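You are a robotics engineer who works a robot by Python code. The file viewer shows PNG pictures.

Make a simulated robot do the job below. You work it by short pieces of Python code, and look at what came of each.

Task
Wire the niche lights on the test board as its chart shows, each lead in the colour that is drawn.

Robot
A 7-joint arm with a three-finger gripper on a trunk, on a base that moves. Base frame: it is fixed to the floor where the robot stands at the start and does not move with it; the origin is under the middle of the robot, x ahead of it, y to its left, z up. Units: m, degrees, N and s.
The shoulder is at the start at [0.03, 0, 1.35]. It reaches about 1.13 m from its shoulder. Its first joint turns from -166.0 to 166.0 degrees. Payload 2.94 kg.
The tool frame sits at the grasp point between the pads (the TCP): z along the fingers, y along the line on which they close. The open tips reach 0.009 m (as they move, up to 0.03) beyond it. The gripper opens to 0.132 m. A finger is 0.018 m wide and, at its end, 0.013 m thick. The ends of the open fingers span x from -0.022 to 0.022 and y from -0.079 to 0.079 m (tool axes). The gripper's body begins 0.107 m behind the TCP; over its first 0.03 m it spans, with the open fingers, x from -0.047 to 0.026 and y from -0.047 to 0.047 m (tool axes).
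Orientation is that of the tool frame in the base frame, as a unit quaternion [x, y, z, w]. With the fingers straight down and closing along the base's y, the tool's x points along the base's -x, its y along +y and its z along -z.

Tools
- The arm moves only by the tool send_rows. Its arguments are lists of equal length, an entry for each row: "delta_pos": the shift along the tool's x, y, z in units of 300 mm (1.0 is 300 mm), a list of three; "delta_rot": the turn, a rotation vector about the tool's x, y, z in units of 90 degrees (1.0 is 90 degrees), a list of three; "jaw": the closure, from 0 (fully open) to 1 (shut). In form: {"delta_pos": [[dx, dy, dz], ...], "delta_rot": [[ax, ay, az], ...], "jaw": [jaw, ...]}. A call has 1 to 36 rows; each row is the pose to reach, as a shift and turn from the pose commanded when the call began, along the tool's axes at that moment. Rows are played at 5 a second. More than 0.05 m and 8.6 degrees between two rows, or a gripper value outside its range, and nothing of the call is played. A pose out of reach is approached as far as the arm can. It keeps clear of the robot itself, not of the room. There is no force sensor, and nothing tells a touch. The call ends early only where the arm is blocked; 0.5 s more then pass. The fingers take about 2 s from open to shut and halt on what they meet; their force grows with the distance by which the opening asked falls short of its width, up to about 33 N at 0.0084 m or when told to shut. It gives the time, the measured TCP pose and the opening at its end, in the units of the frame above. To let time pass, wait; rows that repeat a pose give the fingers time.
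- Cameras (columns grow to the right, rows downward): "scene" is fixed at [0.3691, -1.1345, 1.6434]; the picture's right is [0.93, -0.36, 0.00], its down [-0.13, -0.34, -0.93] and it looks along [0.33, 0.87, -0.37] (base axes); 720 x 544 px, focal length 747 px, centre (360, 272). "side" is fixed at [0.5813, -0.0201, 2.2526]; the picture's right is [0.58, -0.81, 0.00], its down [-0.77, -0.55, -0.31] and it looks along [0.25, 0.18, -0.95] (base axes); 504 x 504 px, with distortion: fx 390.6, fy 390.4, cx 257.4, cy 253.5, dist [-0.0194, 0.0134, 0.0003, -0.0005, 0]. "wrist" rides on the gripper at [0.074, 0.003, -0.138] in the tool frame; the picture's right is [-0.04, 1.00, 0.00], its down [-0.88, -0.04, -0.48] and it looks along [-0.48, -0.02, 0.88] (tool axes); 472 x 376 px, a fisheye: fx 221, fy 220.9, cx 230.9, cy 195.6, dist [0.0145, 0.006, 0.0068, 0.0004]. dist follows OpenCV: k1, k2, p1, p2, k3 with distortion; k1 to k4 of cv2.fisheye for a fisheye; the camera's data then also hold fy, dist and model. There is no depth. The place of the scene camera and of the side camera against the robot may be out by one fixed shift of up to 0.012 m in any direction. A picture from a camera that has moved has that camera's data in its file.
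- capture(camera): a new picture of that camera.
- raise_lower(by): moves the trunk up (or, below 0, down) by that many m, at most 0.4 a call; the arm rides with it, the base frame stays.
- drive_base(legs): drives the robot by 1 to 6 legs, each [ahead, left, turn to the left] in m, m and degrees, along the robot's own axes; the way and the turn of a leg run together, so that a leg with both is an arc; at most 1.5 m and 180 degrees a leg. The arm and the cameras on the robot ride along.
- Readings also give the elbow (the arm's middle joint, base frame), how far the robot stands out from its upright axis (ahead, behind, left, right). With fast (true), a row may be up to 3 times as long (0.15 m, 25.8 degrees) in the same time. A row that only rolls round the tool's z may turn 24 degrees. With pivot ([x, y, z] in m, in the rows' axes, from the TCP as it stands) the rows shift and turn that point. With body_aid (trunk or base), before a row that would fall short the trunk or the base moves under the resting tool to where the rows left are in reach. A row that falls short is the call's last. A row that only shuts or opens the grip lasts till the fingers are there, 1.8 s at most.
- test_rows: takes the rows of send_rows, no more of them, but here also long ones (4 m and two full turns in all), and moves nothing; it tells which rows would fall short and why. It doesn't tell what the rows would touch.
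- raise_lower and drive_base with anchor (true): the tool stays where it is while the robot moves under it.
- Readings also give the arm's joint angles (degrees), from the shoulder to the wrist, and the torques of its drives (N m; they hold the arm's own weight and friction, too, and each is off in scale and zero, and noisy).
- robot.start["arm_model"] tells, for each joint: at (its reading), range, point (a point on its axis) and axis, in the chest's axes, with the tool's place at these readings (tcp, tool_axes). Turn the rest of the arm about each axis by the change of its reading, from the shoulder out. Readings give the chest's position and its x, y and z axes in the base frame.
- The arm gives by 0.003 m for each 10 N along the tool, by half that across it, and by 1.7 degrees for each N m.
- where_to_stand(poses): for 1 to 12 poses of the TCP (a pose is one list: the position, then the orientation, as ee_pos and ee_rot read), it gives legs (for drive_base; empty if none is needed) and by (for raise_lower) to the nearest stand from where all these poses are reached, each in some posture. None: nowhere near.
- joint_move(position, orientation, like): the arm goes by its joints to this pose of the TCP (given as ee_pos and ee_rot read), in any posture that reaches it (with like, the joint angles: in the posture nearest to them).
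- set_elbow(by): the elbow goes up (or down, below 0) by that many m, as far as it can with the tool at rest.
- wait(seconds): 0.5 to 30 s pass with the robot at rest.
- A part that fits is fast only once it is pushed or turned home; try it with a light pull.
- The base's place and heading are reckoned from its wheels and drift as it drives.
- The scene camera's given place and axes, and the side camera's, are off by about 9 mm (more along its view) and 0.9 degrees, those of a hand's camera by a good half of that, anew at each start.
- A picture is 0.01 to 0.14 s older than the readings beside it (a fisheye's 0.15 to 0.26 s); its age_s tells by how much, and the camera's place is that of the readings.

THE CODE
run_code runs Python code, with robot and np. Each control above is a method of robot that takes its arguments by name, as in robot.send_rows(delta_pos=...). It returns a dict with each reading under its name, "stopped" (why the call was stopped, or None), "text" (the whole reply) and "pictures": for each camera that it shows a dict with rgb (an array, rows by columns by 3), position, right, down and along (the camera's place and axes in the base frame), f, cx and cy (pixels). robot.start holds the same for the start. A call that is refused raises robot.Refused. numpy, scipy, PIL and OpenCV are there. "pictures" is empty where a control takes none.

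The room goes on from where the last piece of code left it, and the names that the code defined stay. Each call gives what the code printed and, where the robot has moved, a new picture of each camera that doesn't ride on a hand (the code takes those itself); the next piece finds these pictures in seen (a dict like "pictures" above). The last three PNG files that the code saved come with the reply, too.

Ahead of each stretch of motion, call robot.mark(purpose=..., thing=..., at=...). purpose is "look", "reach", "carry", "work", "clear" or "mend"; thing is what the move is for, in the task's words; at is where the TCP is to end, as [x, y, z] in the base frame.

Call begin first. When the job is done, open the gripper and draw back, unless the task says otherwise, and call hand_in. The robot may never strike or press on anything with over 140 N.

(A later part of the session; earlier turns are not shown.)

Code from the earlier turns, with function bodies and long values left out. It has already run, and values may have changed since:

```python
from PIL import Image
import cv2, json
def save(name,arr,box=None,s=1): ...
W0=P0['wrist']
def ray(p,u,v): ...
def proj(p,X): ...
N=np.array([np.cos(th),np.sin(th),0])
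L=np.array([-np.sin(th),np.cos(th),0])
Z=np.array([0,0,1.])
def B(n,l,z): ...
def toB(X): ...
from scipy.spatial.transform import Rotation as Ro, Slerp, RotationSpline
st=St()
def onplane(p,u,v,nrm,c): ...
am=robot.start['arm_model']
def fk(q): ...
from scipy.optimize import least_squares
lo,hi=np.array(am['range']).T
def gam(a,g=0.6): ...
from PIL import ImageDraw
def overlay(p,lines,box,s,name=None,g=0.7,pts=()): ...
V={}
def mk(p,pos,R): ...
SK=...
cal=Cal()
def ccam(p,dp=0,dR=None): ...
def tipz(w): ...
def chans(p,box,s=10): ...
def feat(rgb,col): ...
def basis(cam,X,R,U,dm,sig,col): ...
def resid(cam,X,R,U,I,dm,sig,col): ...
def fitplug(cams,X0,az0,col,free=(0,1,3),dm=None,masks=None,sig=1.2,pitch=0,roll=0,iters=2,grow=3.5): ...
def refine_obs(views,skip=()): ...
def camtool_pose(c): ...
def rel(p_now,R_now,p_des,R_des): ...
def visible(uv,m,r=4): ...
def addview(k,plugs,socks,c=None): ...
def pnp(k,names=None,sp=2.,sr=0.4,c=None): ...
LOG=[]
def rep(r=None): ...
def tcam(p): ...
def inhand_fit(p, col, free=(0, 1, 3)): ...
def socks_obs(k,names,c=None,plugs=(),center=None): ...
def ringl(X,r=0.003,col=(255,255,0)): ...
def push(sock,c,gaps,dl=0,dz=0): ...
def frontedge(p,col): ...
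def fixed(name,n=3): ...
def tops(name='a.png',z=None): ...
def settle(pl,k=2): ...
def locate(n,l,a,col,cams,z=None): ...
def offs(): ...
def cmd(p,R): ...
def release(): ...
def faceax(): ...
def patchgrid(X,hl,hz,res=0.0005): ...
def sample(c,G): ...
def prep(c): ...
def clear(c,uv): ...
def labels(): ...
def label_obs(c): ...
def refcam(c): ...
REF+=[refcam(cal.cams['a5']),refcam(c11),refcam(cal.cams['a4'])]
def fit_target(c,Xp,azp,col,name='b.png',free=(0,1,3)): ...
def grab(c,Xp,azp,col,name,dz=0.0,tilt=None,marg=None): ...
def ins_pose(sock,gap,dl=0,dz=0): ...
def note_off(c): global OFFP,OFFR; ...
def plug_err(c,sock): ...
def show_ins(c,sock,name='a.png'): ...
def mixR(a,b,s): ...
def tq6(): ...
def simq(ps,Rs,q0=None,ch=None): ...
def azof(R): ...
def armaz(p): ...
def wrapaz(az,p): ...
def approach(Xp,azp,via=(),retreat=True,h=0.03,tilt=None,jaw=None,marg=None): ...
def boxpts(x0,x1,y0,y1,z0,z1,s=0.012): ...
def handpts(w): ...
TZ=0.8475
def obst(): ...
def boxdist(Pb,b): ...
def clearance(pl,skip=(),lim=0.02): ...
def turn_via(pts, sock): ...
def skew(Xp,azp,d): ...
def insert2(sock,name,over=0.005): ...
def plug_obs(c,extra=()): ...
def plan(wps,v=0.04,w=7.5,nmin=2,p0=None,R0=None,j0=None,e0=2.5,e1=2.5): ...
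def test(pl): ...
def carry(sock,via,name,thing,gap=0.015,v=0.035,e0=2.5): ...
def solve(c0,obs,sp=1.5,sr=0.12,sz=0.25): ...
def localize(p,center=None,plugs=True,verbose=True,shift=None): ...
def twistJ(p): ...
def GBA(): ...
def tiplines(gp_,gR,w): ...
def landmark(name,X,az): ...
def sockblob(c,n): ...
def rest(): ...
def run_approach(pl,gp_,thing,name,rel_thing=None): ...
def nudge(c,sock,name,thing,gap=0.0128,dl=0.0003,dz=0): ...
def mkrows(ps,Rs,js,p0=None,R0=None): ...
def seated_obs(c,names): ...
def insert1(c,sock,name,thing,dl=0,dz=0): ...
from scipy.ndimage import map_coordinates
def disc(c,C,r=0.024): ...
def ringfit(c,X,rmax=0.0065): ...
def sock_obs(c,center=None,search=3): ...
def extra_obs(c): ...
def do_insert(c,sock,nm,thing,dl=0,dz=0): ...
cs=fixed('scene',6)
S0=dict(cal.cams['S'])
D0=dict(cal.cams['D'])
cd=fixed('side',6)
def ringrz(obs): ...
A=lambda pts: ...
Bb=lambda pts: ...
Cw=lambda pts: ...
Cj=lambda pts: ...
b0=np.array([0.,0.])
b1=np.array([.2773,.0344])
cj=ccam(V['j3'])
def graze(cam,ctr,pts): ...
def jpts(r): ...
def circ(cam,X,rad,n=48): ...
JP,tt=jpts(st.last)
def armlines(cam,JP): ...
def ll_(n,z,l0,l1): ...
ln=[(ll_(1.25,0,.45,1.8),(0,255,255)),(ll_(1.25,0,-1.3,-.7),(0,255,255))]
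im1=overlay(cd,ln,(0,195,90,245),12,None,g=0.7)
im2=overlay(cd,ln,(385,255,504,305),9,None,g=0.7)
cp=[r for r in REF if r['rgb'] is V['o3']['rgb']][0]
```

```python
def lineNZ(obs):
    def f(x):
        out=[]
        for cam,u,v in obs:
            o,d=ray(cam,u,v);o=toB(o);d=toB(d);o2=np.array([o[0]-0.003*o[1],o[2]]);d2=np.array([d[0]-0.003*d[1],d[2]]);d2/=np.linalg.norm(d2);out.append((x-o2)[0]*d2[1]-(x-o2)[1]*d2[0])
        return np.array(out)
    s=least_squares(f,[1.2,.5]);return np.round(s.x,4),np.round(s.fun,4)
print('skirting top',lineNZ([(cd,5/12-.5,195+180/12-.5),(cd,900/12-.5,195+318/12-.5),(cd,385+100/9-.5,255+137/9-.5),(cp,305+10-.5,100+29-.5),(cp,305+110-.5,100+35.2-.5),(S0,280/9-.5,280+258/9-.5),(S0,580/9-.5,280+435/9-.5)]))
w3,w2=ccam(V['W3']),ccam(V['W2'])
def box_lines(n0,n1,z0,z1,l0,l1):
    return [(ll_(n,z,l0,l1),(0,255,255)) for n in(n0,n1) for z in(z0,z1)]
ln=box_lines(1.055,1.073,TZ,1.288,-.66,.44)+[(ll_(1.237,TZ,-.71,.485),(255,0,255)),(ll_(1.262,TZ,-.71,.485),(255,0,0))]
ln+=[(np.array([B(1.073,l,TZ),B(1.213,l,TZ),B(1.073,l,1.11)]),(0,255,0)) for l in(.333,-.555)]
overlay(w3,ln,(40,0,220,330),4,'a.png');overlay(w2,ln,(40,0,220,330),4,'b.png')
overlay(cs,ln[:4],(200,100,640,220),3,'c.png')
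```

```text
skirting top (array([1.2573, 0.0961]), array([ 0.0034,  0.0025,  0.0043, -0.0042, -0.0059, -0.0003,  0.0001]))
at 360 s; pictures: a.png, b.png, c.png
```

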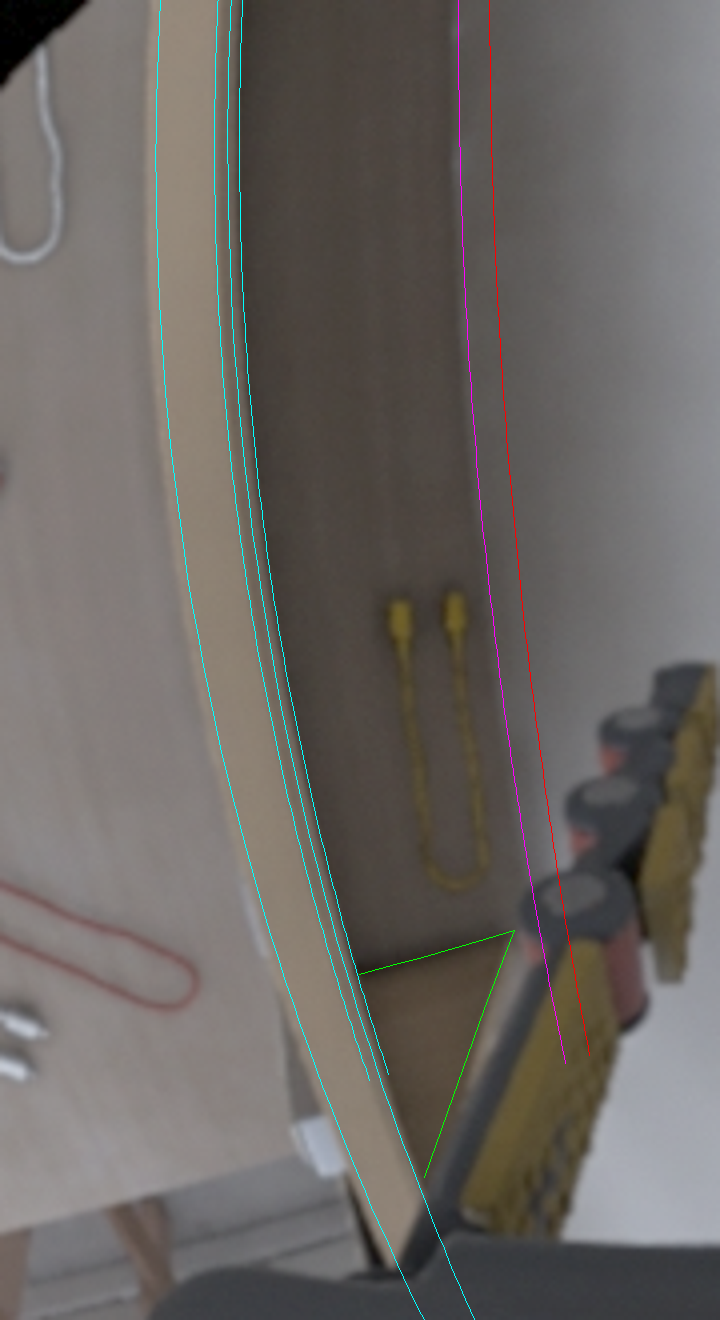

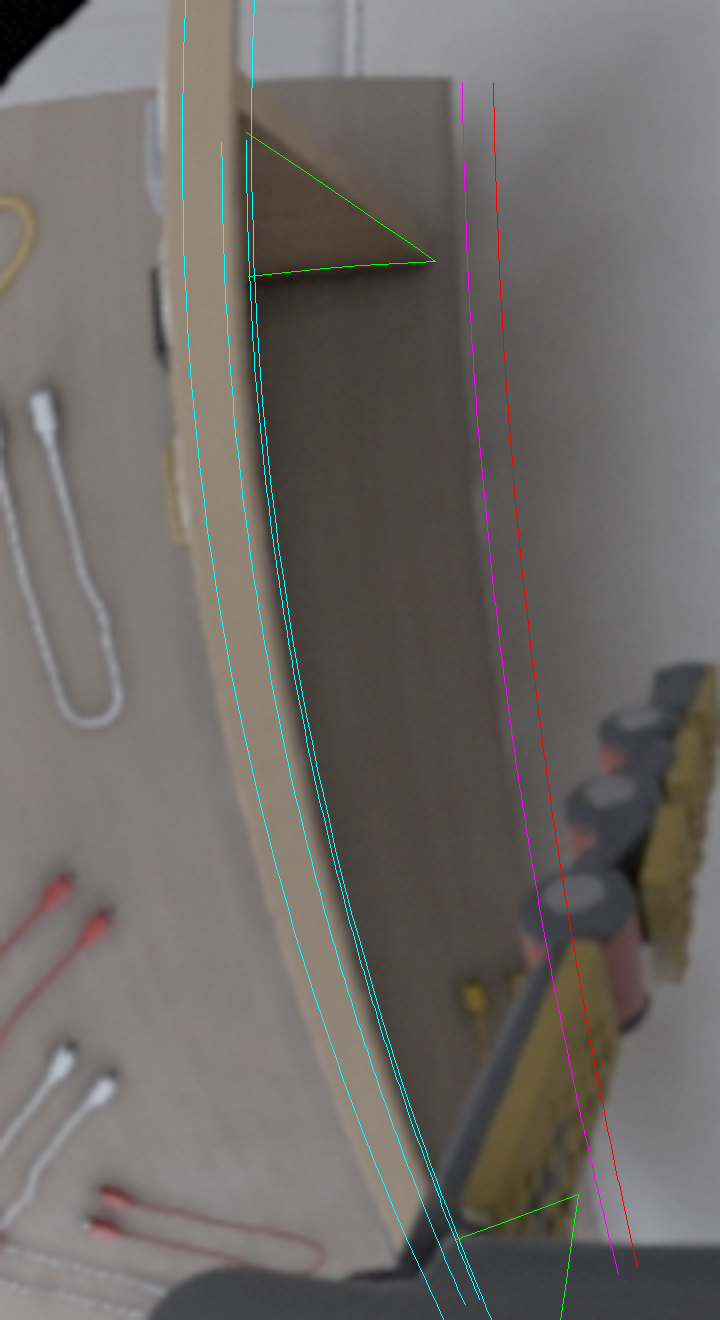

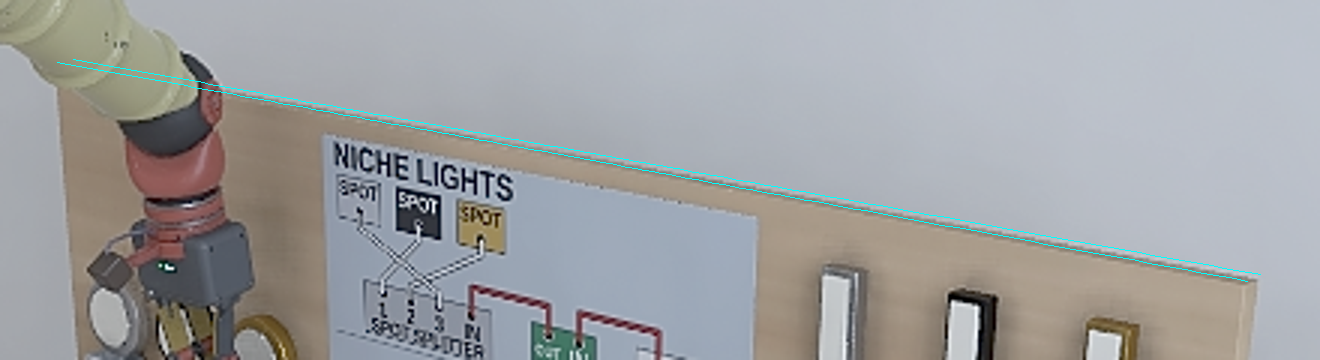

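```python
from scipy.optimize import minimize
WALL=1.253;SKIRT=1.238
AX=np.array([np.array(a)/np.linalg.norm(a) for a in am['axis']]);PT=np.array(am['point']);AT=np.array(am['at']);TCP0=np.array(am['tcp']);TA=np.array(am['tool_axes']).T
def fk2(q):
    R=np.eye(3);t=np.zeros(3);P=np.zeros((7,3))
    for i in range(7):
        P[i]=R@PT[i]+t;a=AX[i];th=np.radians(q[i]-AT[i]);K=np.array([[0,-a[2],a[1]],[a[2],0,-a[0]],[-a[1],a[0],0]]);M=np.eye(3)+np.sin(th)*K+(1-np.cos(th))*K@K
        t=t+R@(PT[i]-M@PT[i]);R=R@M
    return R@TCP0+t,R@TA,P
def rz(a): a=np.radians(a);return np.array([[np.cos(a),-np.sin(a),0],[np.sin(a),np.cos(a),0],[0,0,1]])
def fkB(q,base):
    # base=(n,l,heading rel. to the board normal,chest z); all in board coordinates
    M=rz(base[2]);o=np.array([base[0],base[1],base[3]])+M@[0.005,0,0];t,R,P=fk2(q);return o+M@t,M@R,o+P@M.T
CAPS=[(1,2,.066,.058,5),(2,3,.058,.056,8),(3,4,.056,.046,7),(4,5,.046,.043,14),(5,6,.043,.041,3)]
def spheres(P):
    C=[];r=[]
    for a,b,r0,r1,k in CAPS:
        s=np.linspace(0,1,k);C.append(P[a]+s[:,None]*(P[b]-P[a]));r.append(r0+(r1-r0)*s)
    return np.vstack(C),np.concatenate(r)
OB={'board':(1.054,1.073,-.662,.442,TZ,1.288),'wall':(WALL,2,-3,3,0,3),'gusL':(1.073,1.16,.33,.355,TZ,1.13),'gusL2':(1.073,1.215,.33,.355,TZ,.96),'gusR':(1.073,1.215,-.575,-.553,TZ,1.13),'table':(.578,1.237,-.71,.485,.8,TZ)}
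HP=handpts(0.024);print(HP.shape)
def clr(q,base,HP=HP):
    t,R,P=fkB(q,base);C,r=spheres(P);H=t+HP@R.T;out={}
    for k,b in OB.items():
        out[k]=(boxdist(C,b)-r,boxdist(H,b))
    return out
def clrsum(q,base,HP=HP): return {k:(round(float(v[0].min()),4),round(float(v[1].min()),4)) for k,v in clr(q,base,HP).items() if min(v[0].min(),v[1].min())<0.05}
def solve_reach(base3,target,mode,q0,m=0.012,side=1,tmax=None,h0=1.46,HMAX=1.468):
    # target: board point that the single finger's low corner (mid-jaw) is to reach; mode 'tilt': least tilt, 'clear': most clearance at tilt<=tmax
    zt=tipz(0.013)
    def parts(x):
        q=x[:7]*50;base=list(base3)+[x[7]];t,R,P=fkB(q,base);return q,base,t,R,P
    def eq(x):
        q,base,t,R,P=parts(x);X=t+R@[-side*0.009,0,zt];low=(t+np.array([[-side*.022,y,tipz(.022)] for y in(.006,.024)]+[[-side*.009,-.024,tipz(.022)]])@R.T)[:,2]
        return np.r_[X[:2]-target[:2],-0.0005*np.log(np.exp(-(low-TZ)/0.0005).sum()) -0.0005 if abs(low.min()-TZ)<0.1 else low.min()-TZ]*10
    def ineq(x):
        q,base,t,R,P=parts(x);o=clr(q,base);mm=m if mode=='tilt' else x[8]
        v=np.concatenate([np.r_[o[k][0],o[k][1].min()] for k in('board','wall','gusL')])-mm
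        yaw=R[1,1]+0.05*R[0,1]
        ex=[0.17-abs(yaw),-side*R[0,1]-0.5,(q[3]-8)/100]
        if tmax: ex.append(-R[2,2]-np.cos(np.radians(tmax)))
        return np.r_[v*10,ex]
    def f(x):
        q,base,t,R,P=parts(x);return R[2,2] if mode=='tilt' else -x[8]*10
    bd=[((a+4)/50,(b-4)/50) for a,b in zip(lo,hi)]+[(1.0,HMAX),(-.1,.05)]
    s=minimize(f,np.r_[np.array(q0)/50,h0,0.],method='SLSQP',bounds=bd,constraints=[dict(type='eq',fun=eq),dict(type='ineq',fun=ineq)],options=dict(maxiter=150,ftol=1e-7))
    q,base,t,R,P=parts(s.x);ok=np.abs(eq(s.x)).max()<0.005 and ineq(s.x).min()>-0.005
    return dict(ok=ok,q=q,base=base,t=t,R=R,P=P,tilt=np.degrees(np.arccos(-R[2,2])),m=s.x[8])
import time as _t
for lb in(.69,.72,.75):
  for side in(1,-1):
    best=None;t0=_t.time()
    for q5,q6,q7 in[(-30,30,160),(-30,30,-160),(-30,30,0),(90,-20,60),(-90,20,-90),(-90,20,90)]:
        r=solve_reach((.96,lb,-75),np.array([1.165,-.270]),'tilt',[0,80,15,35,q5,q6,q7],side=side)
        if r['ok'] and(best is None or r['tilt']<best['tilt']-.1): best=r
    print(lb,side,None if best is None else (round(best['tilt'],1),np.round(best['q']),round(best['base'][3],3),np.round(best['P'][[3,5]],3).tolist(),clrsum(best['q'],best['base'])),round(_t.time()-t0))
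```

```text
(606, 3)
0.69 1 None 15
0.69 -1 None 11
0.72 1 None 13
0.72 -1 None 8
0.75 1 None 10
0.75 -1 None 10
at 360 s; pictures: none, as the robot has not moved
```

```python
def show(r): print(r['ok'],'tilt',round(r['tilt'],1),'q',np.round(r['q']),'h',round(r['base'][3],3),'tcp',np.round(r['t'],3),'elb,wr',np.round(r['P'][[3,5]],3).tolist(),clrsum(r['q'],r['base']),'y',np.round(r['R'][:,1],2))
for lb in(.6,.65,.69):
  for side in(1,-1):
    r=solve_reach((.96,lb,-75),np.array([1.165,-.270]),'tilt',[0,80,15,35,-30,30,160 if side>0 else 0],side=side);print(lb,side,end=' ');show(r)
    r=solve_reach((.96,lb,-75),np.array([1.165,-.270]),'clear',[0,80,15,35,-30,30,160 if side>0 else 0],side=side,tmax=60);print(lb,side,round(r['m'],4),end=' ');show(r)
```

```text
0.6 1 True tilt 19.2 q [ -2.  90. -11.  51. 160. -36.  44.] h 1.371 tcp [ 1.167 -0.27   0.883] elb,wr [[1.099, 0.139, 1.372], [1.198, -0.188, 1.136]] {'board': (0.0206, 0.0552), 'wall': (0.012, 0.0155), 'table': (0.1812, 0.0007)} y [-0.97  0.22  0.05]
0.6 1 -0.0093 True tilt 42.9 q [ 15.  79.  14.  36.  56.  51. 155.] h 1.323 tcp [ 1.144 -0.273  0.887] elb,wr [[0.97, 0.13, 1.313], [0.971, -0.216, 1.084]] {'board': (-0.0035, -0.0093), 'table': (0.1439, -0.0003)} y [-0.73  0.12 -0.68]
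0.6 -1 True tilt 16.0 q [ -1.  90. -11.  49. -13.  38.  17.] h 1.364 tcp [ 1.168 -0.271  0.884] elb,wr [[1.092, 0.137, 1.365], [1.187, -0.2, 1.142]] {'board': (0.012, 0.0523), 'wall': (0.0233, 0.0228), 'table': (0.1862, 0.0003)} y [ 0.99  0.12 -0.1 ]
0.6 -1 0.0287 True tilt 43.7 q [  -3.   90.  -11.   73. -131.   21.  144.] h 1.426 tcp [ 1.167 -0.257  0.886] elb,wr [[1.11, 0.142, 1.428], [1.181, -0.072, 1.08]] {'board': (0.0287, 0.0515), 'wall': (0.0287, 0.0287), 'table': (0.1408, 0.0004)} y [ 1.   -0.   -0.07]
0.65 1 False tilt 23.4 q [  2.  83. -11.  75.  10.   9. 168.] h 1.468 tcp [ 1.164 -0.166  0.953] elb,wr [[1.073, 0.185, 1.525], [1.132, -0.064, 1.199]] {'board': (0.0019, 0.0191), 'wall': (0.0713, 0.0495)} y [-0.96 -0.28 -0.01]
0.65 1 -0.0091 True tilt 56.3 q [ 17.  65.  29.  32.  73.  50. 133.] h 1.21 tcp [ 1.142 -0.267  0.89 ] elb,wr [[0.957, 0.199, 1.249], [0.947, -0.159, 1.039]] {'board': (0.015, -0.0091), 'table': (0.1114, -0.0003)} y [-0.64 -0.12 -0.75]
0.65 -1 True tilt 29.2 q [ -2.  90. -11.  51. -32.  27.  33.] h 1.358 tcp [ 1.17  -0.264  0.888] elb,wr [[1.1, 0.189, 1.359], [1.198, -0.136, 1.122]] {'board': (0.012, 0.0569), 'wall': (0.012, 0.0143), 'table': (0.1723, 0.0002)} y [ 0.98  0.12 -0.18]
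0.65 -1 0.0215 True tilt 43.3 q [  -3.   90.  -11.   64. -105.   17.  110.] h 1.389 tcp [ 1.168 -0.257  0.888] elb,wr [[1.105, 0.191, 1.391], [1.188, -0.075, 1.083]] {'board': (0.0215, 0.0531), 'wall': (0.0215, 0.0215), 'table': (0.1434, 0.0002)} y [ 0.99  0.06 -0.15]
0.69 1 False tilt 8.1 q [  2.  90. -11.  46.   3.  47. 168.] h 1.407 tcp [ 1.165 -0.163  0.936] elb,wr [[1.068, 0.221, 1.409], [1.147, -0.13, 1.201]] {'board': (0.0006, 0.0271), 'wall': (0.0602, 0.0411)} y [-0.92 -0.39 -0.02]
0.69 1 -0.0092 True tilt 57.3 q [ 15. 114. -22.  36.  81.  41. 125.] h 1.391 tcp [ 1.144 -0.262  0.891] elb,wr [[0.969, 0.233, 1.256], [0.97, -0.118, 1.036]] {'board': (-0.0023, -0.0092), 'table': (0.1092, -0.0003)} y [-0.7  -0.13 -0.7 ]
0.69 -1 False tilt 48.6 q [  -3.   90.  -11.   61. -109.   19.  110.] h 1.359 tcp [ 1.175 -0.247  0.89 ] elb,wr [[1.108, 0.232, 1.36], [1.198, -0.048, 1.067]] {'board': (0.0119, 0.0592), 'wall': (0.012, 0.0119), 'table': (0.1325, 0.0017)} y [ 0.97  0.09 -0.23]
0.69 -1 0.0086 True tilt 50.6 q [  -3.   90.   -9.   59. -110.   22.  105.] h 1.356 tcp [ 1.171 -0.254  0.89 ] elb,wr [[1.109, 0.232, 1.35], [1.201, -0.049, 1.06]] {'board': (0.0086, 0.0574), 'wall': (0.0086, 0.0098), 'table': (0.1267, 0.0001)} y [ 0.94  0.12 -0.32]
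at 360 s; pictures: none, as the robot has not moved
```

```python
def solve_low(nb,q0,lb0,m=0.008,n_t=None):
    def parts(x):
        q=x[:7]*50;base=[nb,x[8],q0[0]*0,x[7]];t,R,P=fkB(q,base);return q,base,t,R,P,t+R[:,2]*0.029
    def ineq(x):
        q,base,t,R,P,tip=parts(x);o=clr(q,base)
        v=np.concatenate([np.r_[o[k][0],o[k][1].min()] for k in('board','wall','gusR')])-m
        return np.r_[v*10,(tip[0]-1.16)*10,(1.215-tip[0])*10,(tip[1]+.5)*10,(-.26-tip[1])*10]
    bd=[((a+2)/50,(b-2)/50) for a,b in zip(lo,hi)]+[(1.40,1.471),(-.4,.4)]
    s=minimize(lambda x:parts(x)[5][2],np.r_[np.array(q0)/50,1.47,lb0],method='SLSQP',bounds=bd,constraints=[dict(type='ineq',fun=ineq)],options=dict(maxiter=200,ftol=1e-7))
    q,base,t,R,P,tip=parts(s.x);print(ineq(s.x).min()>-0.003,'tip',np.round(tip,3),'q',np.round(q),np.round(base,3),np.round(P[[3,5]],3).tolist(),clrsum(q,base))
for m in(.008,0.0):
    for q7 in(90,-90,0): solve_low(.452,[0,75,-11,70,0,45,q7],-.3,m)
```

```text
True tip [ 1.19  -0.299  0.898] q [ -0.  85. -11.  70.   0.  37.  90.] [ 0.452 -0.3    0.     1.471] [[0.932, -0.299, 1.51], [1.202, -0.299, 1.195]] {'board': (0.008, 0.0755), 'wall': (0.008, 0.008), 'table': (0.2363, 0.049)}
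True tip [ 1.19  -0.299  0.898] q [ -0.  85. -11.  70.   0.  37. -90.] [ 0.452 -0.3    0.     1.471] [[0.932, -0.299, 1.51], [1.202, -0.299, 1.195]] {'board': (0.008, 0.0755), 'wall': (0.008, 0.008), 'table': (0.2363, 0.049)}
True tip [ 1.189 -0.299  0.898] q [ -0.  85. -11.  70.   0.  37.  -0.] [ 0.452 -0.3    0.     1.471] [[0.932, -0.299, 1.51], [1.202, -0.299, 1.195]] {'board': (0.008, 0.0209), 'wall': (0.008, 0.008), 'table': (0.2363, 0.0491)}
True tip [ 1.198 -0.299  0.879] q [ -0.  89. -11.  66.   0.  38.  90.] [ 0.452 -0.3    0.     1.471] [[0.933, -0.299, 1.485], [1.21, -0.299, 1.176]] {'board': (-0.0, 0.0835), 'wall': (0.0, 0.0), 'table': (0.2175, 0.0302)}
True tip [ 1.198 -0.299  0.879] q [ -0.  89. -11.  66.   0.  38. -90.] [ 0.452 -0.3    0.     1.471] [[0.933, -0.299, 1.485], [1.21, -0.299, 1.176]] {'board': (-0.0, 0.0835), 'wall': (0.0, 0.0), 'table': (0.2175, 0.0302)}
True tip [ 1.197 -0.299  0.879] q [  0.  89. -11.  66.   0.  39.  -0.] [ 0.452 -0.3    0.     1.471] [[0.933, -0.299, 1.485], [1.21, -0.299, 1.176]] {'board': (-0.0, 0.0289), 'wall': (0.0, 0.0), 'table': (0.2175, 0.0303)}
at 360 s; pictures: none, as the robot has not moved
```

```python
def floorview(cam,n0=-1.2,n1=1.4,l0=-0.6,l1=2.6,res=0.005):
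    nn,l_=np.meshgrid(np.arange(n1,n0,-res),np.arange(l1,l0,-res),indexing='ij');X=nn[...,None]*N+l_[...,None]*L
    uv=proj(cam,X.reshape(-1,3)).reshape(*nn.shape,2).astype(np.float32);front_=((X-cam['position'])@np.array(cam['along']))>0
    im=cv2.remap(gam(cam['rgb'],0.7),uv[...,0],uv[...,1],cv2.INTER_CUBIC)*front_[...,None].astype(np.uint8);im=Image.fromarray(im);d=ImageDraw.Draw(im)
    for l in np.arange(-.5,2.6,.5): d.text(((l1-l)/res-8,2),'%.1f'%l,fill=(0,255,255));d.line([((l1-l)/res,12),((l1-l)/res,20)],fill=(0,255,255))
    for n in np.arange(-1,1.3,.5): d.text((10,(n1-n)/res-5),'%.1f'%n,fill=(0,255,255));d.line([(0,(n1-n)/res),(8,(n1-n)/res)],fill=(0,255,255))
    for n,l in[(.264,-.092),(.25,.82),(.96,.70)]: d.ellipse([(l1-l-.27)/res,(n1-n-.27)/res,(l1-l+.27)/res,(n1-n+.27)/res],outline=(255,0,0))
    return np.array(im)
save('a.png',np.vstack([np.hstack([floorview(ccam(V[a])),floorview(ccam(V[b]))]) for a,b in[('f4','p1'),('j3','o1')]]))
save('b.png',floorview(D0),None,1.5)
```

```text
at 360 s; pictures: a.png, b.png
```

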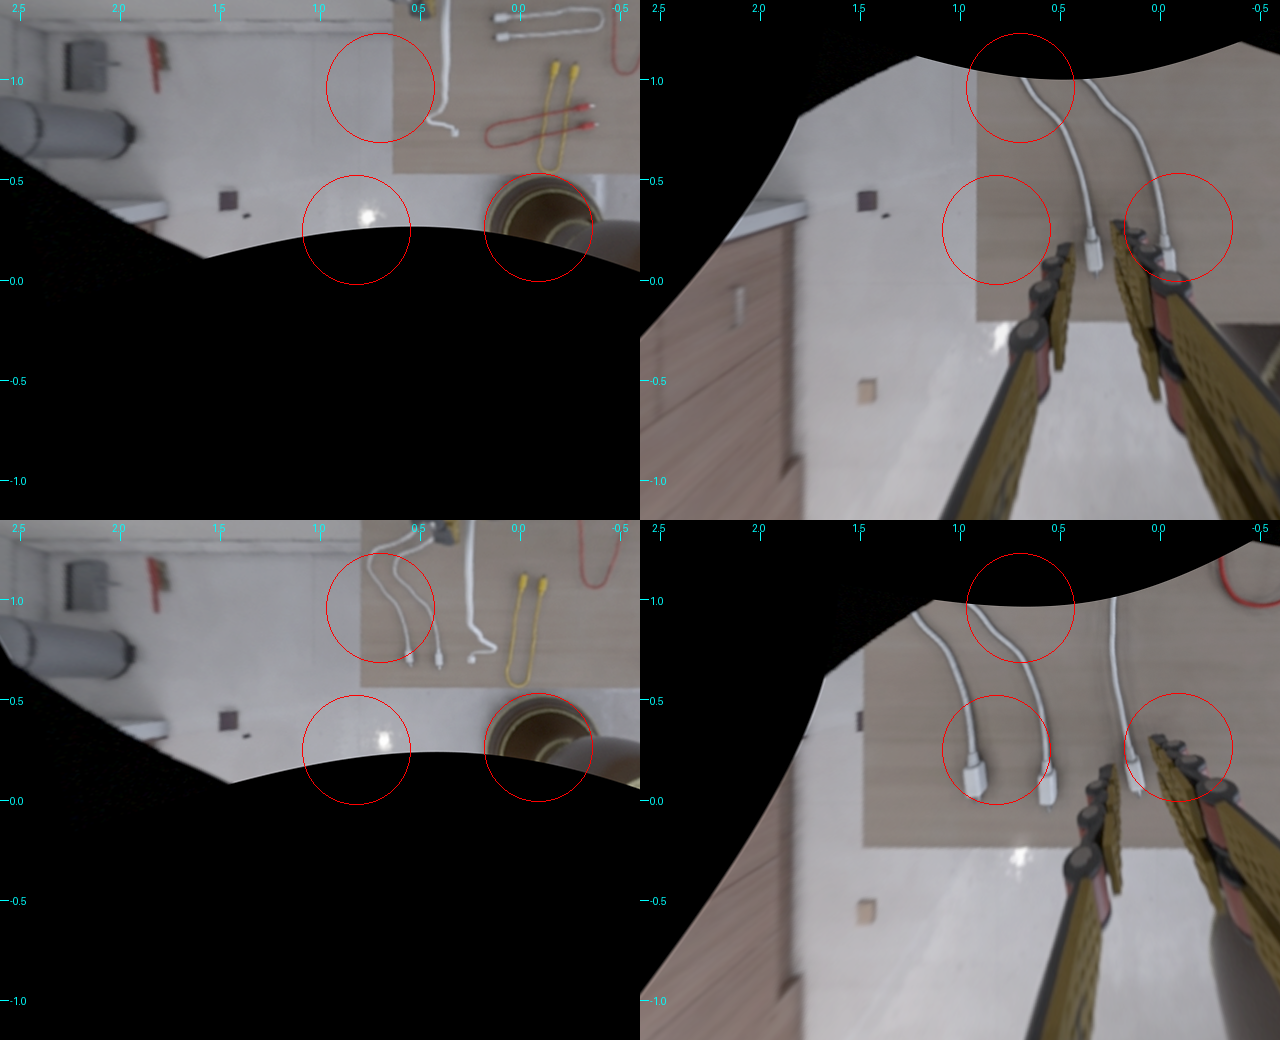

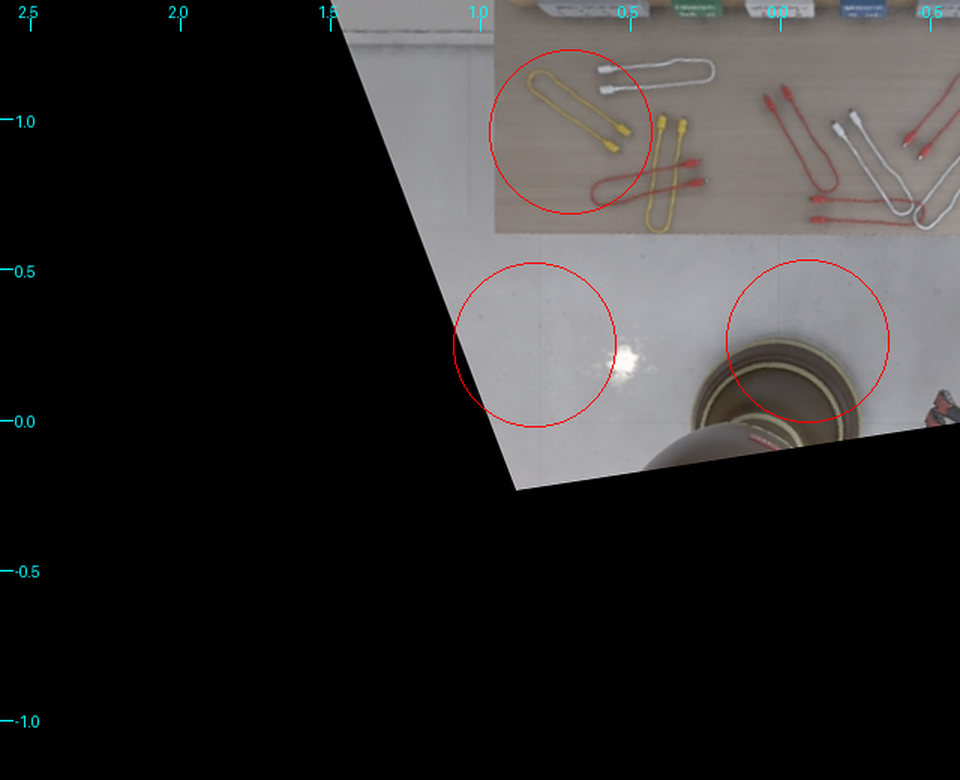

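```python
def ringauto(cam,ctr,r,z,w=0.02):
    F=cam['rgb'].astype(float);F=F[...,1]-F[...,2]+0.3*F[...,1];C=np.r_[ctr,z].astype(float);H,W=F.shape
    for it in range(3):
        pts=[]
        for a in np.radians(np.arange(0,360,3)):
            d=np.array([np.cos(a),np.sin(a),0]);rs=r+np.linspace(-w,w,41);uv=proj(cam,C+rs[:,None]*d)
            if uv.min()<0.5 or uv[:,0].max()>W-1.5 or uv[:,1].max()>H-1.5: continue
            I=map_coordinates(F,uv[:,::-1].T,order=3);k=I.argmax()
            if 6<k<34 and I[k]-max(I[0],I[-1])>9:
                ww=np.maximum(I-(I[k]+max(I[0],I[-1]))/2,0);pts.append((rs@ww/ww.sum())*d[:2])
        pts=np.array(pts);s=least_squares(lambda x:(np.linalg.norm(pts-x[:2],axis=1)-x[2])*1000,[0,0,r],loss='cauchy',f_scale=1.)
        C[:2]+=s.x[:2];r=s.x[2]
    o=cam['position'];v=(o[:2]-C[:2])/(o[2]-z);dz=(ctr-C[:2])@v/(v@v)
    return dict(z=round(z+dz,3),r=round(r*(1-dz/(o[2]-z)),4),side=np.round(ctr-C[:2]-v*dz,4),n=len(pts),mad=round(float(np.median(np.abs(s.fun))),2))
W0c=dict(W0);W0c['ee']=np.array(robot.start['ee_pos']);W0c['eR']=Ro.from_quat(robot.start['ee_rot'])
W0c=mk(W0c,W0c['ee']+W0c['eR'].apply(cal.C),W0c['eR']*cal.Rc)
for nm,cam,ctr in[('D0',D0,b0),('W0',W0c,b0),('cd',cd,b1)]+[(n,ccam(V[n]),b1) for n in('j3','m3','g3','f4','f3','e3')]:
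    for r,z in[(.266,.07),(.21,.2)]:
        try: print(nm,ringauto(cam,ctr,r,z))
        except Exception as e: print(nm,'fail')
save('a.png',np.vstack([gam(V[n]['rgb'],0.5)[:75,:472] for n in('m3','g3','f3','e3')]),None,3)
```

```text
D0 {'z': np.float64(0.092), 'r': np.float64(0.2728), 'side': array([-0.0002, -0.0052]), 'n': 49, 'mad': 0.36}
D0 {'z': np.float64(0.193), 'r': np.float64(0.2118), 'side': array([-0.0002, -0.004 ]), 'n': 60, 'mad': 0.36}
W0 {'z': np.float64(0.102), 'r': np.float64(0.2704), 'side': array([0.0028, 0.0043]), 'n': 36, 'mad': 0.35}
W0 {'z': np.float64(0.21), 'r': np.float64(0.2104), 'side': array([0.0016, 0.0024]), 'n': 63, 'mad': 0.4}
cd {'z': np.float64(0.084), 'r': np.float64(0.2728), 'side': array([-0.0011, -0.0056]), 'n': 46, 'mad': 0.37}
cd {'z': np.float64(0.178), 'r': np.float64(0.2125), 'side': array([-0.0013, -0.0063]), 'n': 53, 'mad': 0.4}
j3 {'z': np.float64(0.133), 'r': np.float64(0.2711), 'side': array([ 0.0028, -0.0009]), 'n': 26, 'mad': 0.28}
j3 {'z': np.float64(0.212), 'r': np.float64(0.2085), 'side': array([ 0.0016, -0.0005]), 'n': 49, 'mad': 0.54}
m3 {'z': np.float64(0.092), 'r': np.float64(0.2669), 'side': array([ 0.0033, -0.002 ]), 'n': 19, 'mad': 0.22}
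m3 {'z': np.float64(0.213), 'r': np.float64(0.209), 'side': array([ 0.0003, -0.0002]), 'n': 48, 'mad': 0.5}
g3 {'z': np.float64(0.123), 'r': np.float64(0.271), 'side': array([-0.0002,  0.    ]), 'n': 21, 'mad': 0.16}
g3 {'z': np.float64(0.212), 'r': np.float64(0.2095), 'side': array([-0.0006,  0.0001]), 'n': 47, 'mad': 0.47}
f4 {'z': np.float64(0.106), 'r': np.float64(0.2687), 'side': array([ 0.0029, -0.0006]), 'n': 13, 'mad': 0.39}
f4 {'z': np.float64(0.209), 'r': np.float64(0.2099), 'side': array([ 0.0005, -0.0001]), 'n': 46, 'mad': 0.47}
f3 {'z': np.float64(0.151), 'r': np.float64(0.2763), 'side': array([-0.    , -0.0051]), 'n': 9, 'mad': 0.17}
f3 {'z': np.float64(0.211), 'r': np.float64(0.2103), 'side': array([ 0.    , -0.0006]), 'n': 35, 'mad': 0.48}
e3 {'z': np.float64(0.182), 'r': np.float64(0.2889), 'side': array([-0.0004, -0.0008]), 'n': 13, 'mad': 0.32}
e3 {'z': np.float64(0.213), 'r': np.float64(0.2129), 'side': array([0.0007, 0.0014]), 'n': 32, 'mad': 0.5}
at 360 s; pictures: a.png
```

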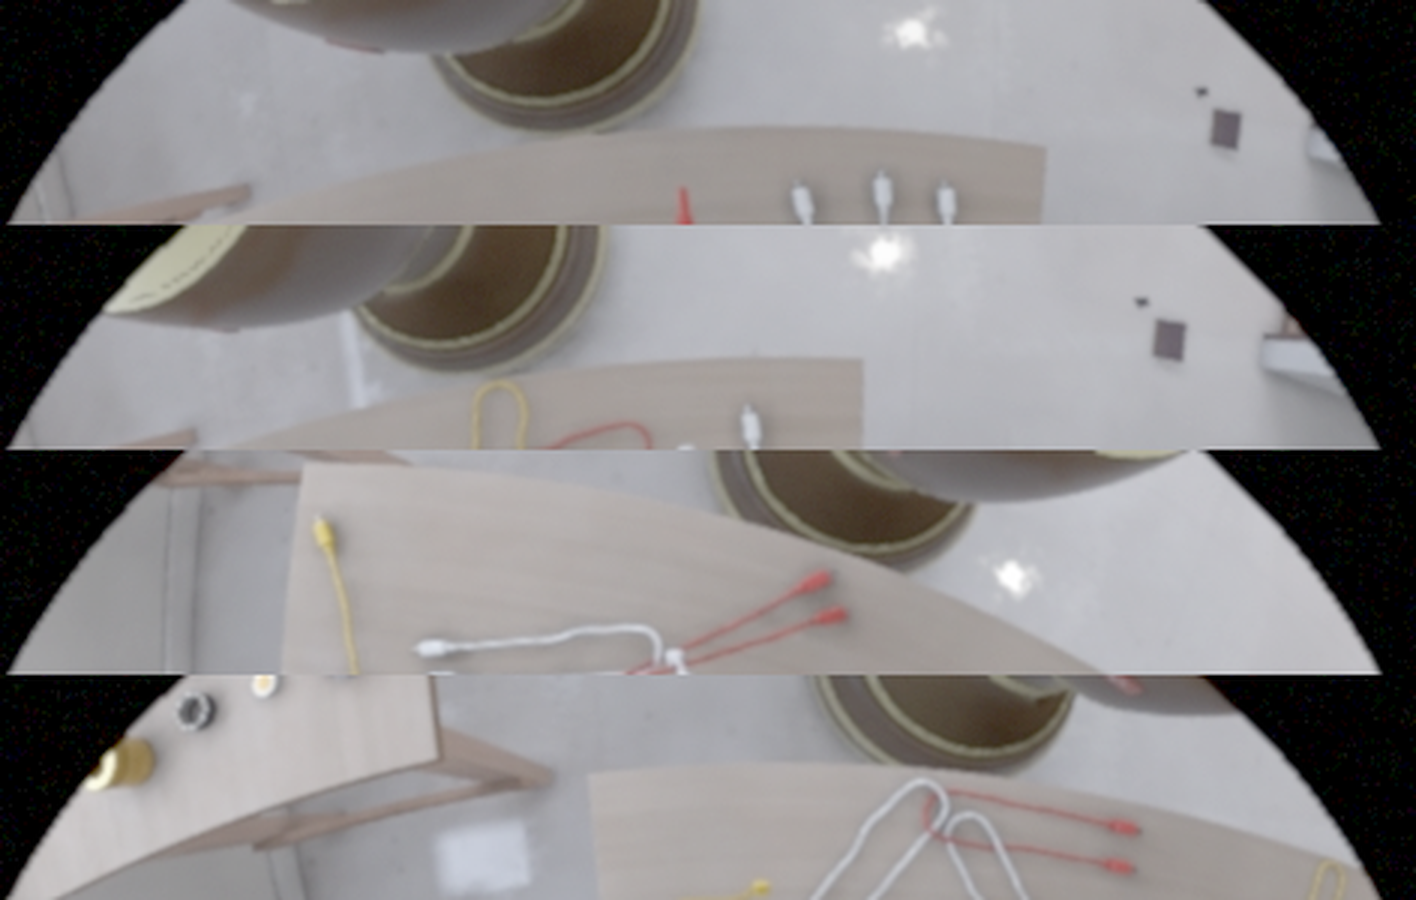

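```python
def solve_far(base3,q0,m,zt_=.8575,n_t=1.165,h0=1.36,corner=(0.009,-0.003)):
    zt=tipz(0.02)
    def parts(x):
        q=x[:7]*50;base=list(base3)+[x[7]];t,R,P=fkB(q,base);return q,base,t,R,P,t+R@[corner[0],corner[1],zt]
    def eq(x):
        X=parts(x)[5];return np.r_[X[0]-n_t,X[2]-zt_]*10
    def ineq(x):
        q,base,t,R,P,X=parts(x);o=clr(q,base)
        return np.r_[(np.concatenate([np.r_[o[k][0],o[k][1].min()] for k in('board','wall','gusL')])-m)*10,(o['table'][1].min()-.0005)*10]
    bd=[((a+2)/50,(b-2)/50) for a,b in zip(lo,hi)]+[(1.0,1.47)]
    s=minimize(lambda x:parts(x)[5][1]*3,np.r_[np.array(q0)/50,h0],method='SLSQP',bounds=bd,constraints=[dict(type='eq',fun=eq),dict(type='ineq',fun=ineq)],options=dict(maxiter=200,ftol=1e-7))
    q,base,t,R,P,X=parts(s.x)
    return dict(ok=np.abs(eq(s.x)).max()<.003 and ineq(s.x).min()>-.003,q=q,base=base,t=t,R=R,P=P,X=X,tilt=np.degrees(np.arccos(-R[2,2])))
for nb,lb in[(.96,.69),(.96,.75),(.966,.747)]:
    for m in(.012,.006,0.,-.006):
        r=solve_far((nb,lb,-75),[-3,90,-10,60,-110,22,105],m,corner=(.022,.008));print(nb,lb,m,np.round(r['X'],3),end=' ');show(r)
o=clr(r['q'],r['base']);print(np.round(o['board'][0],3),np.round(o['wall'][0],3))
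```

```text
0.96 0.69 0.012 [ 1.165 -0.257  0.858] True tilt 50.1 q [  -3.   90.  -11.   62. -111.   21.  105.] h 1.359 tcp [ 1.168 -0.25   0.894] elb,wr [[1.108, 0.232, 1.361], [1.198, -0.046, 1.066]] {'board': (0.012, 0.054), 'wall': (0.012, 0.013), 'table': (0.1327, 0.0044)} y [ 0.94  0.13 -0.32]
0.96 0.69 0.006 [ 1.165 -0.27   0.858] True tilt 52.7 q [  -3.   90.   -7.   56. -111.   23.  105.] h 1.358 tcp [ 1.169 -0.261  0.894] elb,wr [[1.11, 0.233, 1.344], [1.204, -0.051, 1.056]] {'board': (0.006, 0.0569), 'wall': (0.006, 0.009), 'table': (0.1253, 0.004)} y [ 0.93  0.11 -0.34]
0.96 0.69 0.0 [ 1.165 -0.278  0.858] True tilt 53.3 q [  -3.   90.   -5.   53. -111.   23.  105.] h 1.358 tcp [ 1.168 -0.269  0.894] elb,wr [[1.108, 0.233, 1.336], [1.201, -0.057, 1.054]] {'board': (-0.0, 0.0557), 'wall': (0.0085, 0.0108), 'table': (0.1236, 0.0042)} y [ 0.94  0.1  -0.33]
0.96 0.69 -0.006 [ 1.165 -0.285  0.857] True tilt 53.5 q [  -2.   90.   -6.   54. -114.   21.  106.] h 1.35 tcp [ 1.168 -0.276  0.894] elb,wr [[1.103, 0.231, 1.332], [1.194, -0.062, 1.053]] {'board': (-0.006, 0.0524), 'wall': (0.0156, 0.015), 'table': (0.123, 0.0041)} y [ 0.93  0.14 -0.34]
0.96 0.75 0.012 [ 1.165 -0.197  0.858] True tilt 50.1 q [  -3.   90.  -11.   62. -111.   21.  105.] h 1.359 tcp [ 1.168 -0.19   0.894] elb,wr [[1.108, 0.292, 1.361], [1.198, 0.014, 1.066]] {'board': (0.012, 0.054), 'wall': (0.012, 0.013), 'table': (0.1327, 0.0044)} y [ 0.94  0.13 -0.32]
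0.96 0.75 0.006 [ 1.165 -0.21   0.858] True tilt 52.7 q [  -3.   90.   -7.   56. -111.   23.  105.] h 1.358 tcp [ 1.169 -0.201  0.894] elb,wr [[1.11, 0.293, 1.344], [1.204, 0.009, 1.056]] {'board': (0.006, 0.0569), 'wall': (0.006, 0.009), 'table': (0.1253, 0.004)} y [ 0.93  0.11 -0.34]
0.96 0.75 0.0 [ 1.165 -0.218  0.858] True tilt 53.3 q [  -3.   90.   -5.   53. -111.   23.  105.] h 1.358 tcp [ 1.168 -0.209  0.894] elb,wr [[1.108, 0.293, 1.336], [1.201, 0.003, 1.054]] {'board': (-0.0, 0.0557), 'wall': (0.0085, 0.0108), 'table': (0.1236, 0.0042)} y [ 0.94  0.1  -0.33]
0.96 0.75 -0.006 [ 1.165 -0.225  0.857] True tilt 53.5 q [  -2.   90.   -6.   54. -114.   21.  106.] h 1.35 tcp [ 1.168 -0.216  0.894] elb,wr [[1.103, 0.291, 1.332], [1.194, -0.002, 1.053]] {'board': (-0.006, 0.0524), 'wall': (0.0156, 0.015), 'table': (0.123, 0.0041)} y [ 0.93  0.14 -0.34]
0.966 0.747 0.012 [ 1.165 -0.205  0.858] True tilt 50.9 q [  -2.   90.  -11.   62. -114.   21.  106.] h 1.356 tcp [ 1.169 -0.197  0.894] elb,wr [[1.11, 0.288, 1.357], [1.198, 0.009, 1.063]] {'board': (0.012, 0.0541), 'wall': (0.012, 0.0124), 'table': (0.1303, 0.0039)} y [ 0.93  0.15 -0.35]
0.966 0.747 0.006 [ 1.165 -0.217  0.857] True tilt 53.0 q [  -3.   90.   -5.   54. -112.   23.  105.] h 1.363 tcp [ 1.169 -0.208  0.894] elb,wr [[1.112, 0.289, 1.341], [1.204, 0.003, 1.055]] {'board': (0.006, 0.0569), 'wall': (0.006, 0.009), 'table': (0.1243, 0.004)} y [ 0.93  0.11 -0.34]
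0.966 0.747 0.0 [ 1.165 -0.225  0.857] True tilt 53.3 q [  -2.   90.   -4.   53. -113.   22.  105.] h 1.358 tcp [ 1.168 -0.215  0.894] elb,wr [[1.108, 0.288, 1.335], [1.199, -0.003, 1.054]] {'board': (0.0, 0.0544), 'wall': (0.0112, 0.0123), 'table': (0.1235, 0.0041)} y [ 0.93  0.12 -0.34]
0.966 0.747 -0.006 [ 1.165 -0.232  0.858] True tilt 53.5 q [  -2.   90.   -5.   53. -115.   20.  106.] h 1.351 tcp [ 1.168 -0.222  0.894] elb,wr [[1.104, 0.287, 1.331], [1.192, -0.008, 1.053]] {'board': (-0.006, 0.0514), 'wall': (0.0179, 0.0162), 'table': (0.1228, 0.004)} y [ 0.93  0.15 -0.34]
[ 0.228  0.176  0.124  0.075  0.032  0.032  0.011  0.    -0.002 -0.005 -0.006 -0.005 -0.003 -0.003 -0.006 -0.006 -0.002  0.005  0.012  0.019  0.019  0.024
  0.028  0.032  0.037  0.041  0.046  0.05   0.054  0.059  0.063  0.067  0.072  0.076  0.076  0.074  0.072] [0.212 0.198 0.184 0.17  0.156 0.156 0.147 0.138 0.129 0.12  0.111 0.102 0.093 0.093 0.089 0.085 0.081 0.077 0.073 0.069 0.069 0.065 0.061 0.057 0.053 0.049
 0.045 0.041 0.037 0.034 0.03  0.026 0.022 0.018 0.018 0.022 0.026]
at 360 s; pictures: none, as the robot has not moved
```

```python
HP=handpts(0.021)
def tipc(w):
    zt=tipz(w);return np.array([[x,y,zt] for x in(-.022,.022) for y in(w/2,w/2+.013)]+[[x,y,zt] for x in(-.009,.009) for y in(-w/2,-w/2-.013)])
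def solve_grasp(base3,q0,side=1,plug=(1.165,-.260,87),bite=.008,hS=.007,h0=1.36,wm=0.):
    sg=-side;zt=tipz(.012);ax=np.array([np.cos(np.radians(plug[2])),np.sin(np.radians(plug[2])),0]);pn=np.array([ax[1],-ax[0],0]);F=np.array([plug[0],plug[1],0]);TC=np.vstack([tipc(.021),tipc(.012)])
    def parts(x):
        q=x[:7]*50;base=list(base3)+[x[7]];t,R,P=fkB(q,base);return q,base,t,R,P,t+R@[sg*.009,-.006,zt],t+R@[sg*.022,.006,zt],t+R@[sg*.009,0,zt]
    def eq(x):
        M=parts(x)[7];return np.r_[(M-F)@pn,(M-F)@ax+bite]*10
    def ineq(x):
        q,base,t,R,P,S_,D_,M=parts(x);o=clr(q,base,HP)
        v=np.concatenate([np.r_[o[k][0],o[k][1].min()]-(wm if k=='wall' else 0) for k in('board','wall','gusL')])-x[8]
        return np.r_[v*10,((t+TC@R.T)[:,2]-TZ-.0007)*30,(TZ+hS-S_[2])*30,(TZ+.005-D_[2])*30,.26-R[:,1]@ax,.26+R[:,1]@ax,-side*R[:,1]@pn-.5]
    bd=[((a+4)/50,(b-4)/50) for a,b in zip(lo,hi)]+[(1.0,1.468),(-.1,.05)]
    s=minimize(lambda x:-x[8]*10,np.r_[np.array(q0)/50,h0,0],method='SLSQP',bounds=bd,constraints=[dict(type='eq',fun=eq),dict(type='ineq',fun=ineq)],options=dict(maxiter=250,ftol=1e-7))
    q,base,t,R,P,S_,D_,M=parts(s.x)
    return dict(ok=np.abs(eq(s.x)).max()<.003 and ineq(s.x).min()>-.003,q=q,base=base,t=t,R=R,P=P,S=S_,D=D_,m=s.x[8],tilt=np.degrees(np.arccos(-R[2,2])))
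SOL={}
for lb in(.68,.69,.70):
    for side,q7 in((1,-75),(-1,105)):
        r=solve_grasp((.962,lb,-72),[-1,90,-10,60,-110,22,q7],side);SOL[lb,side]=r;print(lb,side,'m',round(r['m'],4),'S,D h',np.round([r['S'][2]-TZ,r['D'][2]-TZ],4),end=' ');show(r)
```

```text
0.68 1 m 0.0111 S,D h [0.007  0.0022] True tilt 48.4 q [   0.   90.  -10.   62. -109.   20.  -78.] h 1.356 tcp [ 1.171 -0.253  0.881] elb,wr [[1.11, 0.222, 1.356], [1.199, -0.055, 1.059]] {'board': (0.0111, 0.0558), 'wall': (0.0111, 0.0112), 'table': (0.1244, 0.0001)} y [-0.93 -0.16  0.33]
0.68 -1 m 0.0053 S,D h [0.007  0.0007] True tilt 45.1 q [   2.   90.  -11.   61. -101.   16.  135.] h 1.361 tcp [ 1.163 -0.254  0.882] elb,wr [[1.1, 0.219, 1.362], [1.184, -0.065, 1.071]] {'board': (0.0053, 0.0451), 'wall': (0.0262, 0.0229), 'table': (0.1331, 0.0012)} y [ 0.93 -0.31  0.21]
0.69 1 m 0.0062 S,D h [0.007 0.002] True tilt 49.8 q [  -0.   90.   -6.   56. -106.   21.  -80.] h 1.36 tcp [ 1.171 -0.252  0.881] elb,wr [[1.112, 0.233, 1.342], [1.204, -0.051, 1.054]] {'board': (0.0062, 0.0583), 'wall': (0.0062, 0.0082), 'table': (0.1204, 0.0001)} y [-0.94 -0.13  0.33]
0.69 -1 m -0.0 S,D h [0.007  0.0007] True tilt 48.1 q [   2.   90.  -11.   61. -111.   17.  146.] h 1.351 tcp [ 1.163 -0.252  0.881] elb,wr [[1.1, 0.229, 1.352], [1.183, -0.054, 1.06]] {'board': (-0.0, 0.0447), 'wall': (0.0266, 0.0215), 'table': (0.125, 0.0014)} y [ 0.92 -0.31  0.24]
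0.7 1 m -0.0013 S,D h [0.007  0.0019] True tilt 50.2 q [   1.   90.   -5.   53. -107.   20.  -81.] h 1.357 tcp [ 1.171 -0.252  0.881] elb,wr [[1.107, 0.242, 1.335], [1.198, -0.048, 1.052]] {'board': (-0.0013, 0.0555), 'wall': (0.0118, 0.0117), 'table': (0.119, 0.0001)} y [-0.93 -0.15  0.33]
0.7 -1 m -0.0051 S,D h [0.007  0.0007] True tilt 49.7 q [   2.   90.  -11.   60. -113.   18.  148.] h 1.341 tcp [ 1.163 -0.252  0.881] elb,wr [[1.099, 0.238, 1.342], [1.184, -0.048, 1.054]] {'board': (-0.0051, 0.0447), 'wall': (0.0264, 0.0205), 'table': (0.1205, 0.0015)} y [ 0.92 -0.31  0.25]
at 360 s; pictures: none, as the robot has not moved
```

```python
for t,p_,R_,r in LOG[::12]: print(t,r['stands out'],np.round(r['joint angles']),r['chest position'],r['robot x, y, heading'])
print([k for k in cal.P if k not in SK]);print(list(cal.cams.keys()))
for nm,cam in(('W3',w3),('W3cal',dict(cal.cams['W3'],rgb=V['W3']['rgb']) if 'W3' in cal.cams else w3)):
    for n_,l_ in((1.165,-.272),(1.206,-.274)):
        print(nm,end=' ');X,a=locate(n_,l_,87,'Y',[cam]);print('   front',np.round(toB(X),4))
```

```text
28.1 [0.559, 0.288, 0.29, 0.27] [-26.  12.  51.  86.  10.  24. -40.] [0.2807, 0.0375, 1.2] [0.2771, 0.0343, 0.0]
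47.1 [0.683, 0.288, 0.385, 0.27] [-29.  30.  36.  67.  -0.  40.   3.] [0.2789, 0.0365, 1.1999] [0.2771, 0.0343, 0.0]
78.1 [0.781, 0.288, 0.274, 0.27] [-10.  35.  31.  64.   4.  42. -18.] [0.2791, 0.0345, 1.1949] [0.277, 0.0343, 0.0]
120.6 [0.568, 0.288, 0.274, 0.27] [ -4.  -7.  17.  83.   5.  81. -40.] [0.2794, 0.0356, 1.1951] [0.2771, 0.0343, 0.0]
164.8 [0.522, 0.288, 0.711, 0.27] [-57.  48.  23.  49.  -5.  52.  34.] [0.2777, 0.0393, 1.1953] [0.2771, 0.0343, 0.0]
198.0 [0.715, 0.288, 0.322, 0.27] [-23.  32.  32.  69.   1.  40.  -4.] [0.2799, 0.0363, 1.1954] [0.277, 0.0343, 0.0]
237.4 [0.408, 0.288, 0.501, 0.27] [-55.  18.  42.  89. -12.  25.  52.] [0.2795, 0.0402, 1.1955] [0.2771, 0.0343, 0.0]
280.4 [0.614, 0.288, 0.526, 0.27] [-42.  36.  28.  68.  -3.  42.  17.] [0.2779, 0.0379, 1.1967] [0.2771, 0.0343, 0.0]
310.7 [0.32, 0.288, 0.575, 0.27] [ -67.   18.   38.   89.    6.   42. -158.] [0.278, 0.0419, 1.1952] [0.2771, 0.0343, 0.0]
341.6 [0.525, 0.288, 0.692, 0.27] [-56.  41.  18.  57.  -5.  57.  32.] [0.2813, 0.0414, 1.1968] [0.2773, 0.0344, 0.0]
['R1a', 'R1b', 'R2a', 'R2b', 'R3a', 'R3b', 'R4a', 'R4b', 'W1a', 'W1b', 'W2a', 'W2b', 'W3a', 'W3b', 'Y1a', 'Y1b', 'Y2a', 'Y2b', 'Y3a', 'Y3b', 'W3k', 'Y1f', 'Y2f', 'W3f', 'W1f', 'W2f']
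['W2', 'W3', 'a0', 'a1', 'a2', 'a3', 'a4', 'a5', 'S', 'D']
W3 plug [ 1.1634 -0.2749  0.8535] 86.7 3.02
   front [ 1.1641 -0.263   0.8535]
W3 plug [ 1.2056 -0.2784  0.8535] 85.1 2.84
   front [ 1.2066 -0.2664  0.8535]
W3cal plug [ 1.163  -0.2714  0.8535] 86.6 3.01
   front [ 1.1637 -0.2594  0.8535]
W3cal plug [ 1.2052 -0.2749  0.8535] 85.5 2.88
   front [ 1.2061 -0.263   0.8535]
at 360 s; pictures: none, as the robot has not moved
```

```python
ch1=ccam(V['h1b'])
for nm,cam,ctr,zc in[('h1',ch1,b1,1.1954),('W0',W0c,b0,1.349),('n1',ccam(V['n1']),b1,1.1954),('D0',D0,b0,1.349)]:
    for r,dz in[(.175,-.555),(.123,None)]:
        try: o=ringauto(cam,ctr,r,zc+dz if dz else .44,w=.025);print(nm,o,'rel chest',round(o['z']-zc,3))
        except Exception as e: print(nm,'fail')
def hc(ctr,r,z): return (np.array([[ctr[0]+r*np.cos(a),ctr[1]+r*np.sin(a),z] for a in np.linspace(0,2*np.pi,60)]),(0,255,255))
overlay(ch1,[hc(b1,.175,1.1954-.555),hc(b1,.2,1.1954-.35),hc(b1,.123,.44),hc(b1,.21,.21),hc(b1,.18,.995)],(0,20,160,376),3,'a.png',g=0.55)
overlay(S0,[],(100,470,170,544),12,'b.png',g=0.6)
```

```text
h1 {'z': np.float64(0.537), 'r': np.float64(0.2365), 'side': array([ 0.0948, -0.1018]), 'n': 17, 'mad': 1.56} rel chest -0.658
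h1 {'z': np.float64(0.452), 'r': np.float64(0.1237), 'side': array([ 0.005, -0.003]), 'n': 45, 'mad': 1.0} rel chest -0.743
W0 {'z': np.float64(0.904), 'r': np.float64(0.2153), 'side': array([0.0061, 0.0097]), 'n': 8, 'mad': 0.17} rel chest -0.445
W0 {'z': np.float64(0.497), 'r': np.float64(0.1196), 'side': array([-0.0016, -0.0023]), 'n': 44, 'mad': 0.68} rel chest -0.852
n1 {'z': np.float64(1.026), 'r': np.float64(0.1626), 'side': array([-0.4565, -0.2329]), 'n': 12, 'mad': 0.07} rel chest -0.169
n1 fail
D0 fail
D0 {'z': np.float64(0.507), 'r': np.float64(0.127), 'side': array([-0.0001, -0.0023]), 'n': 34, 'mad': 0.58} rel chest -0.842
at 360 s; pictures: a.png, b.png
```

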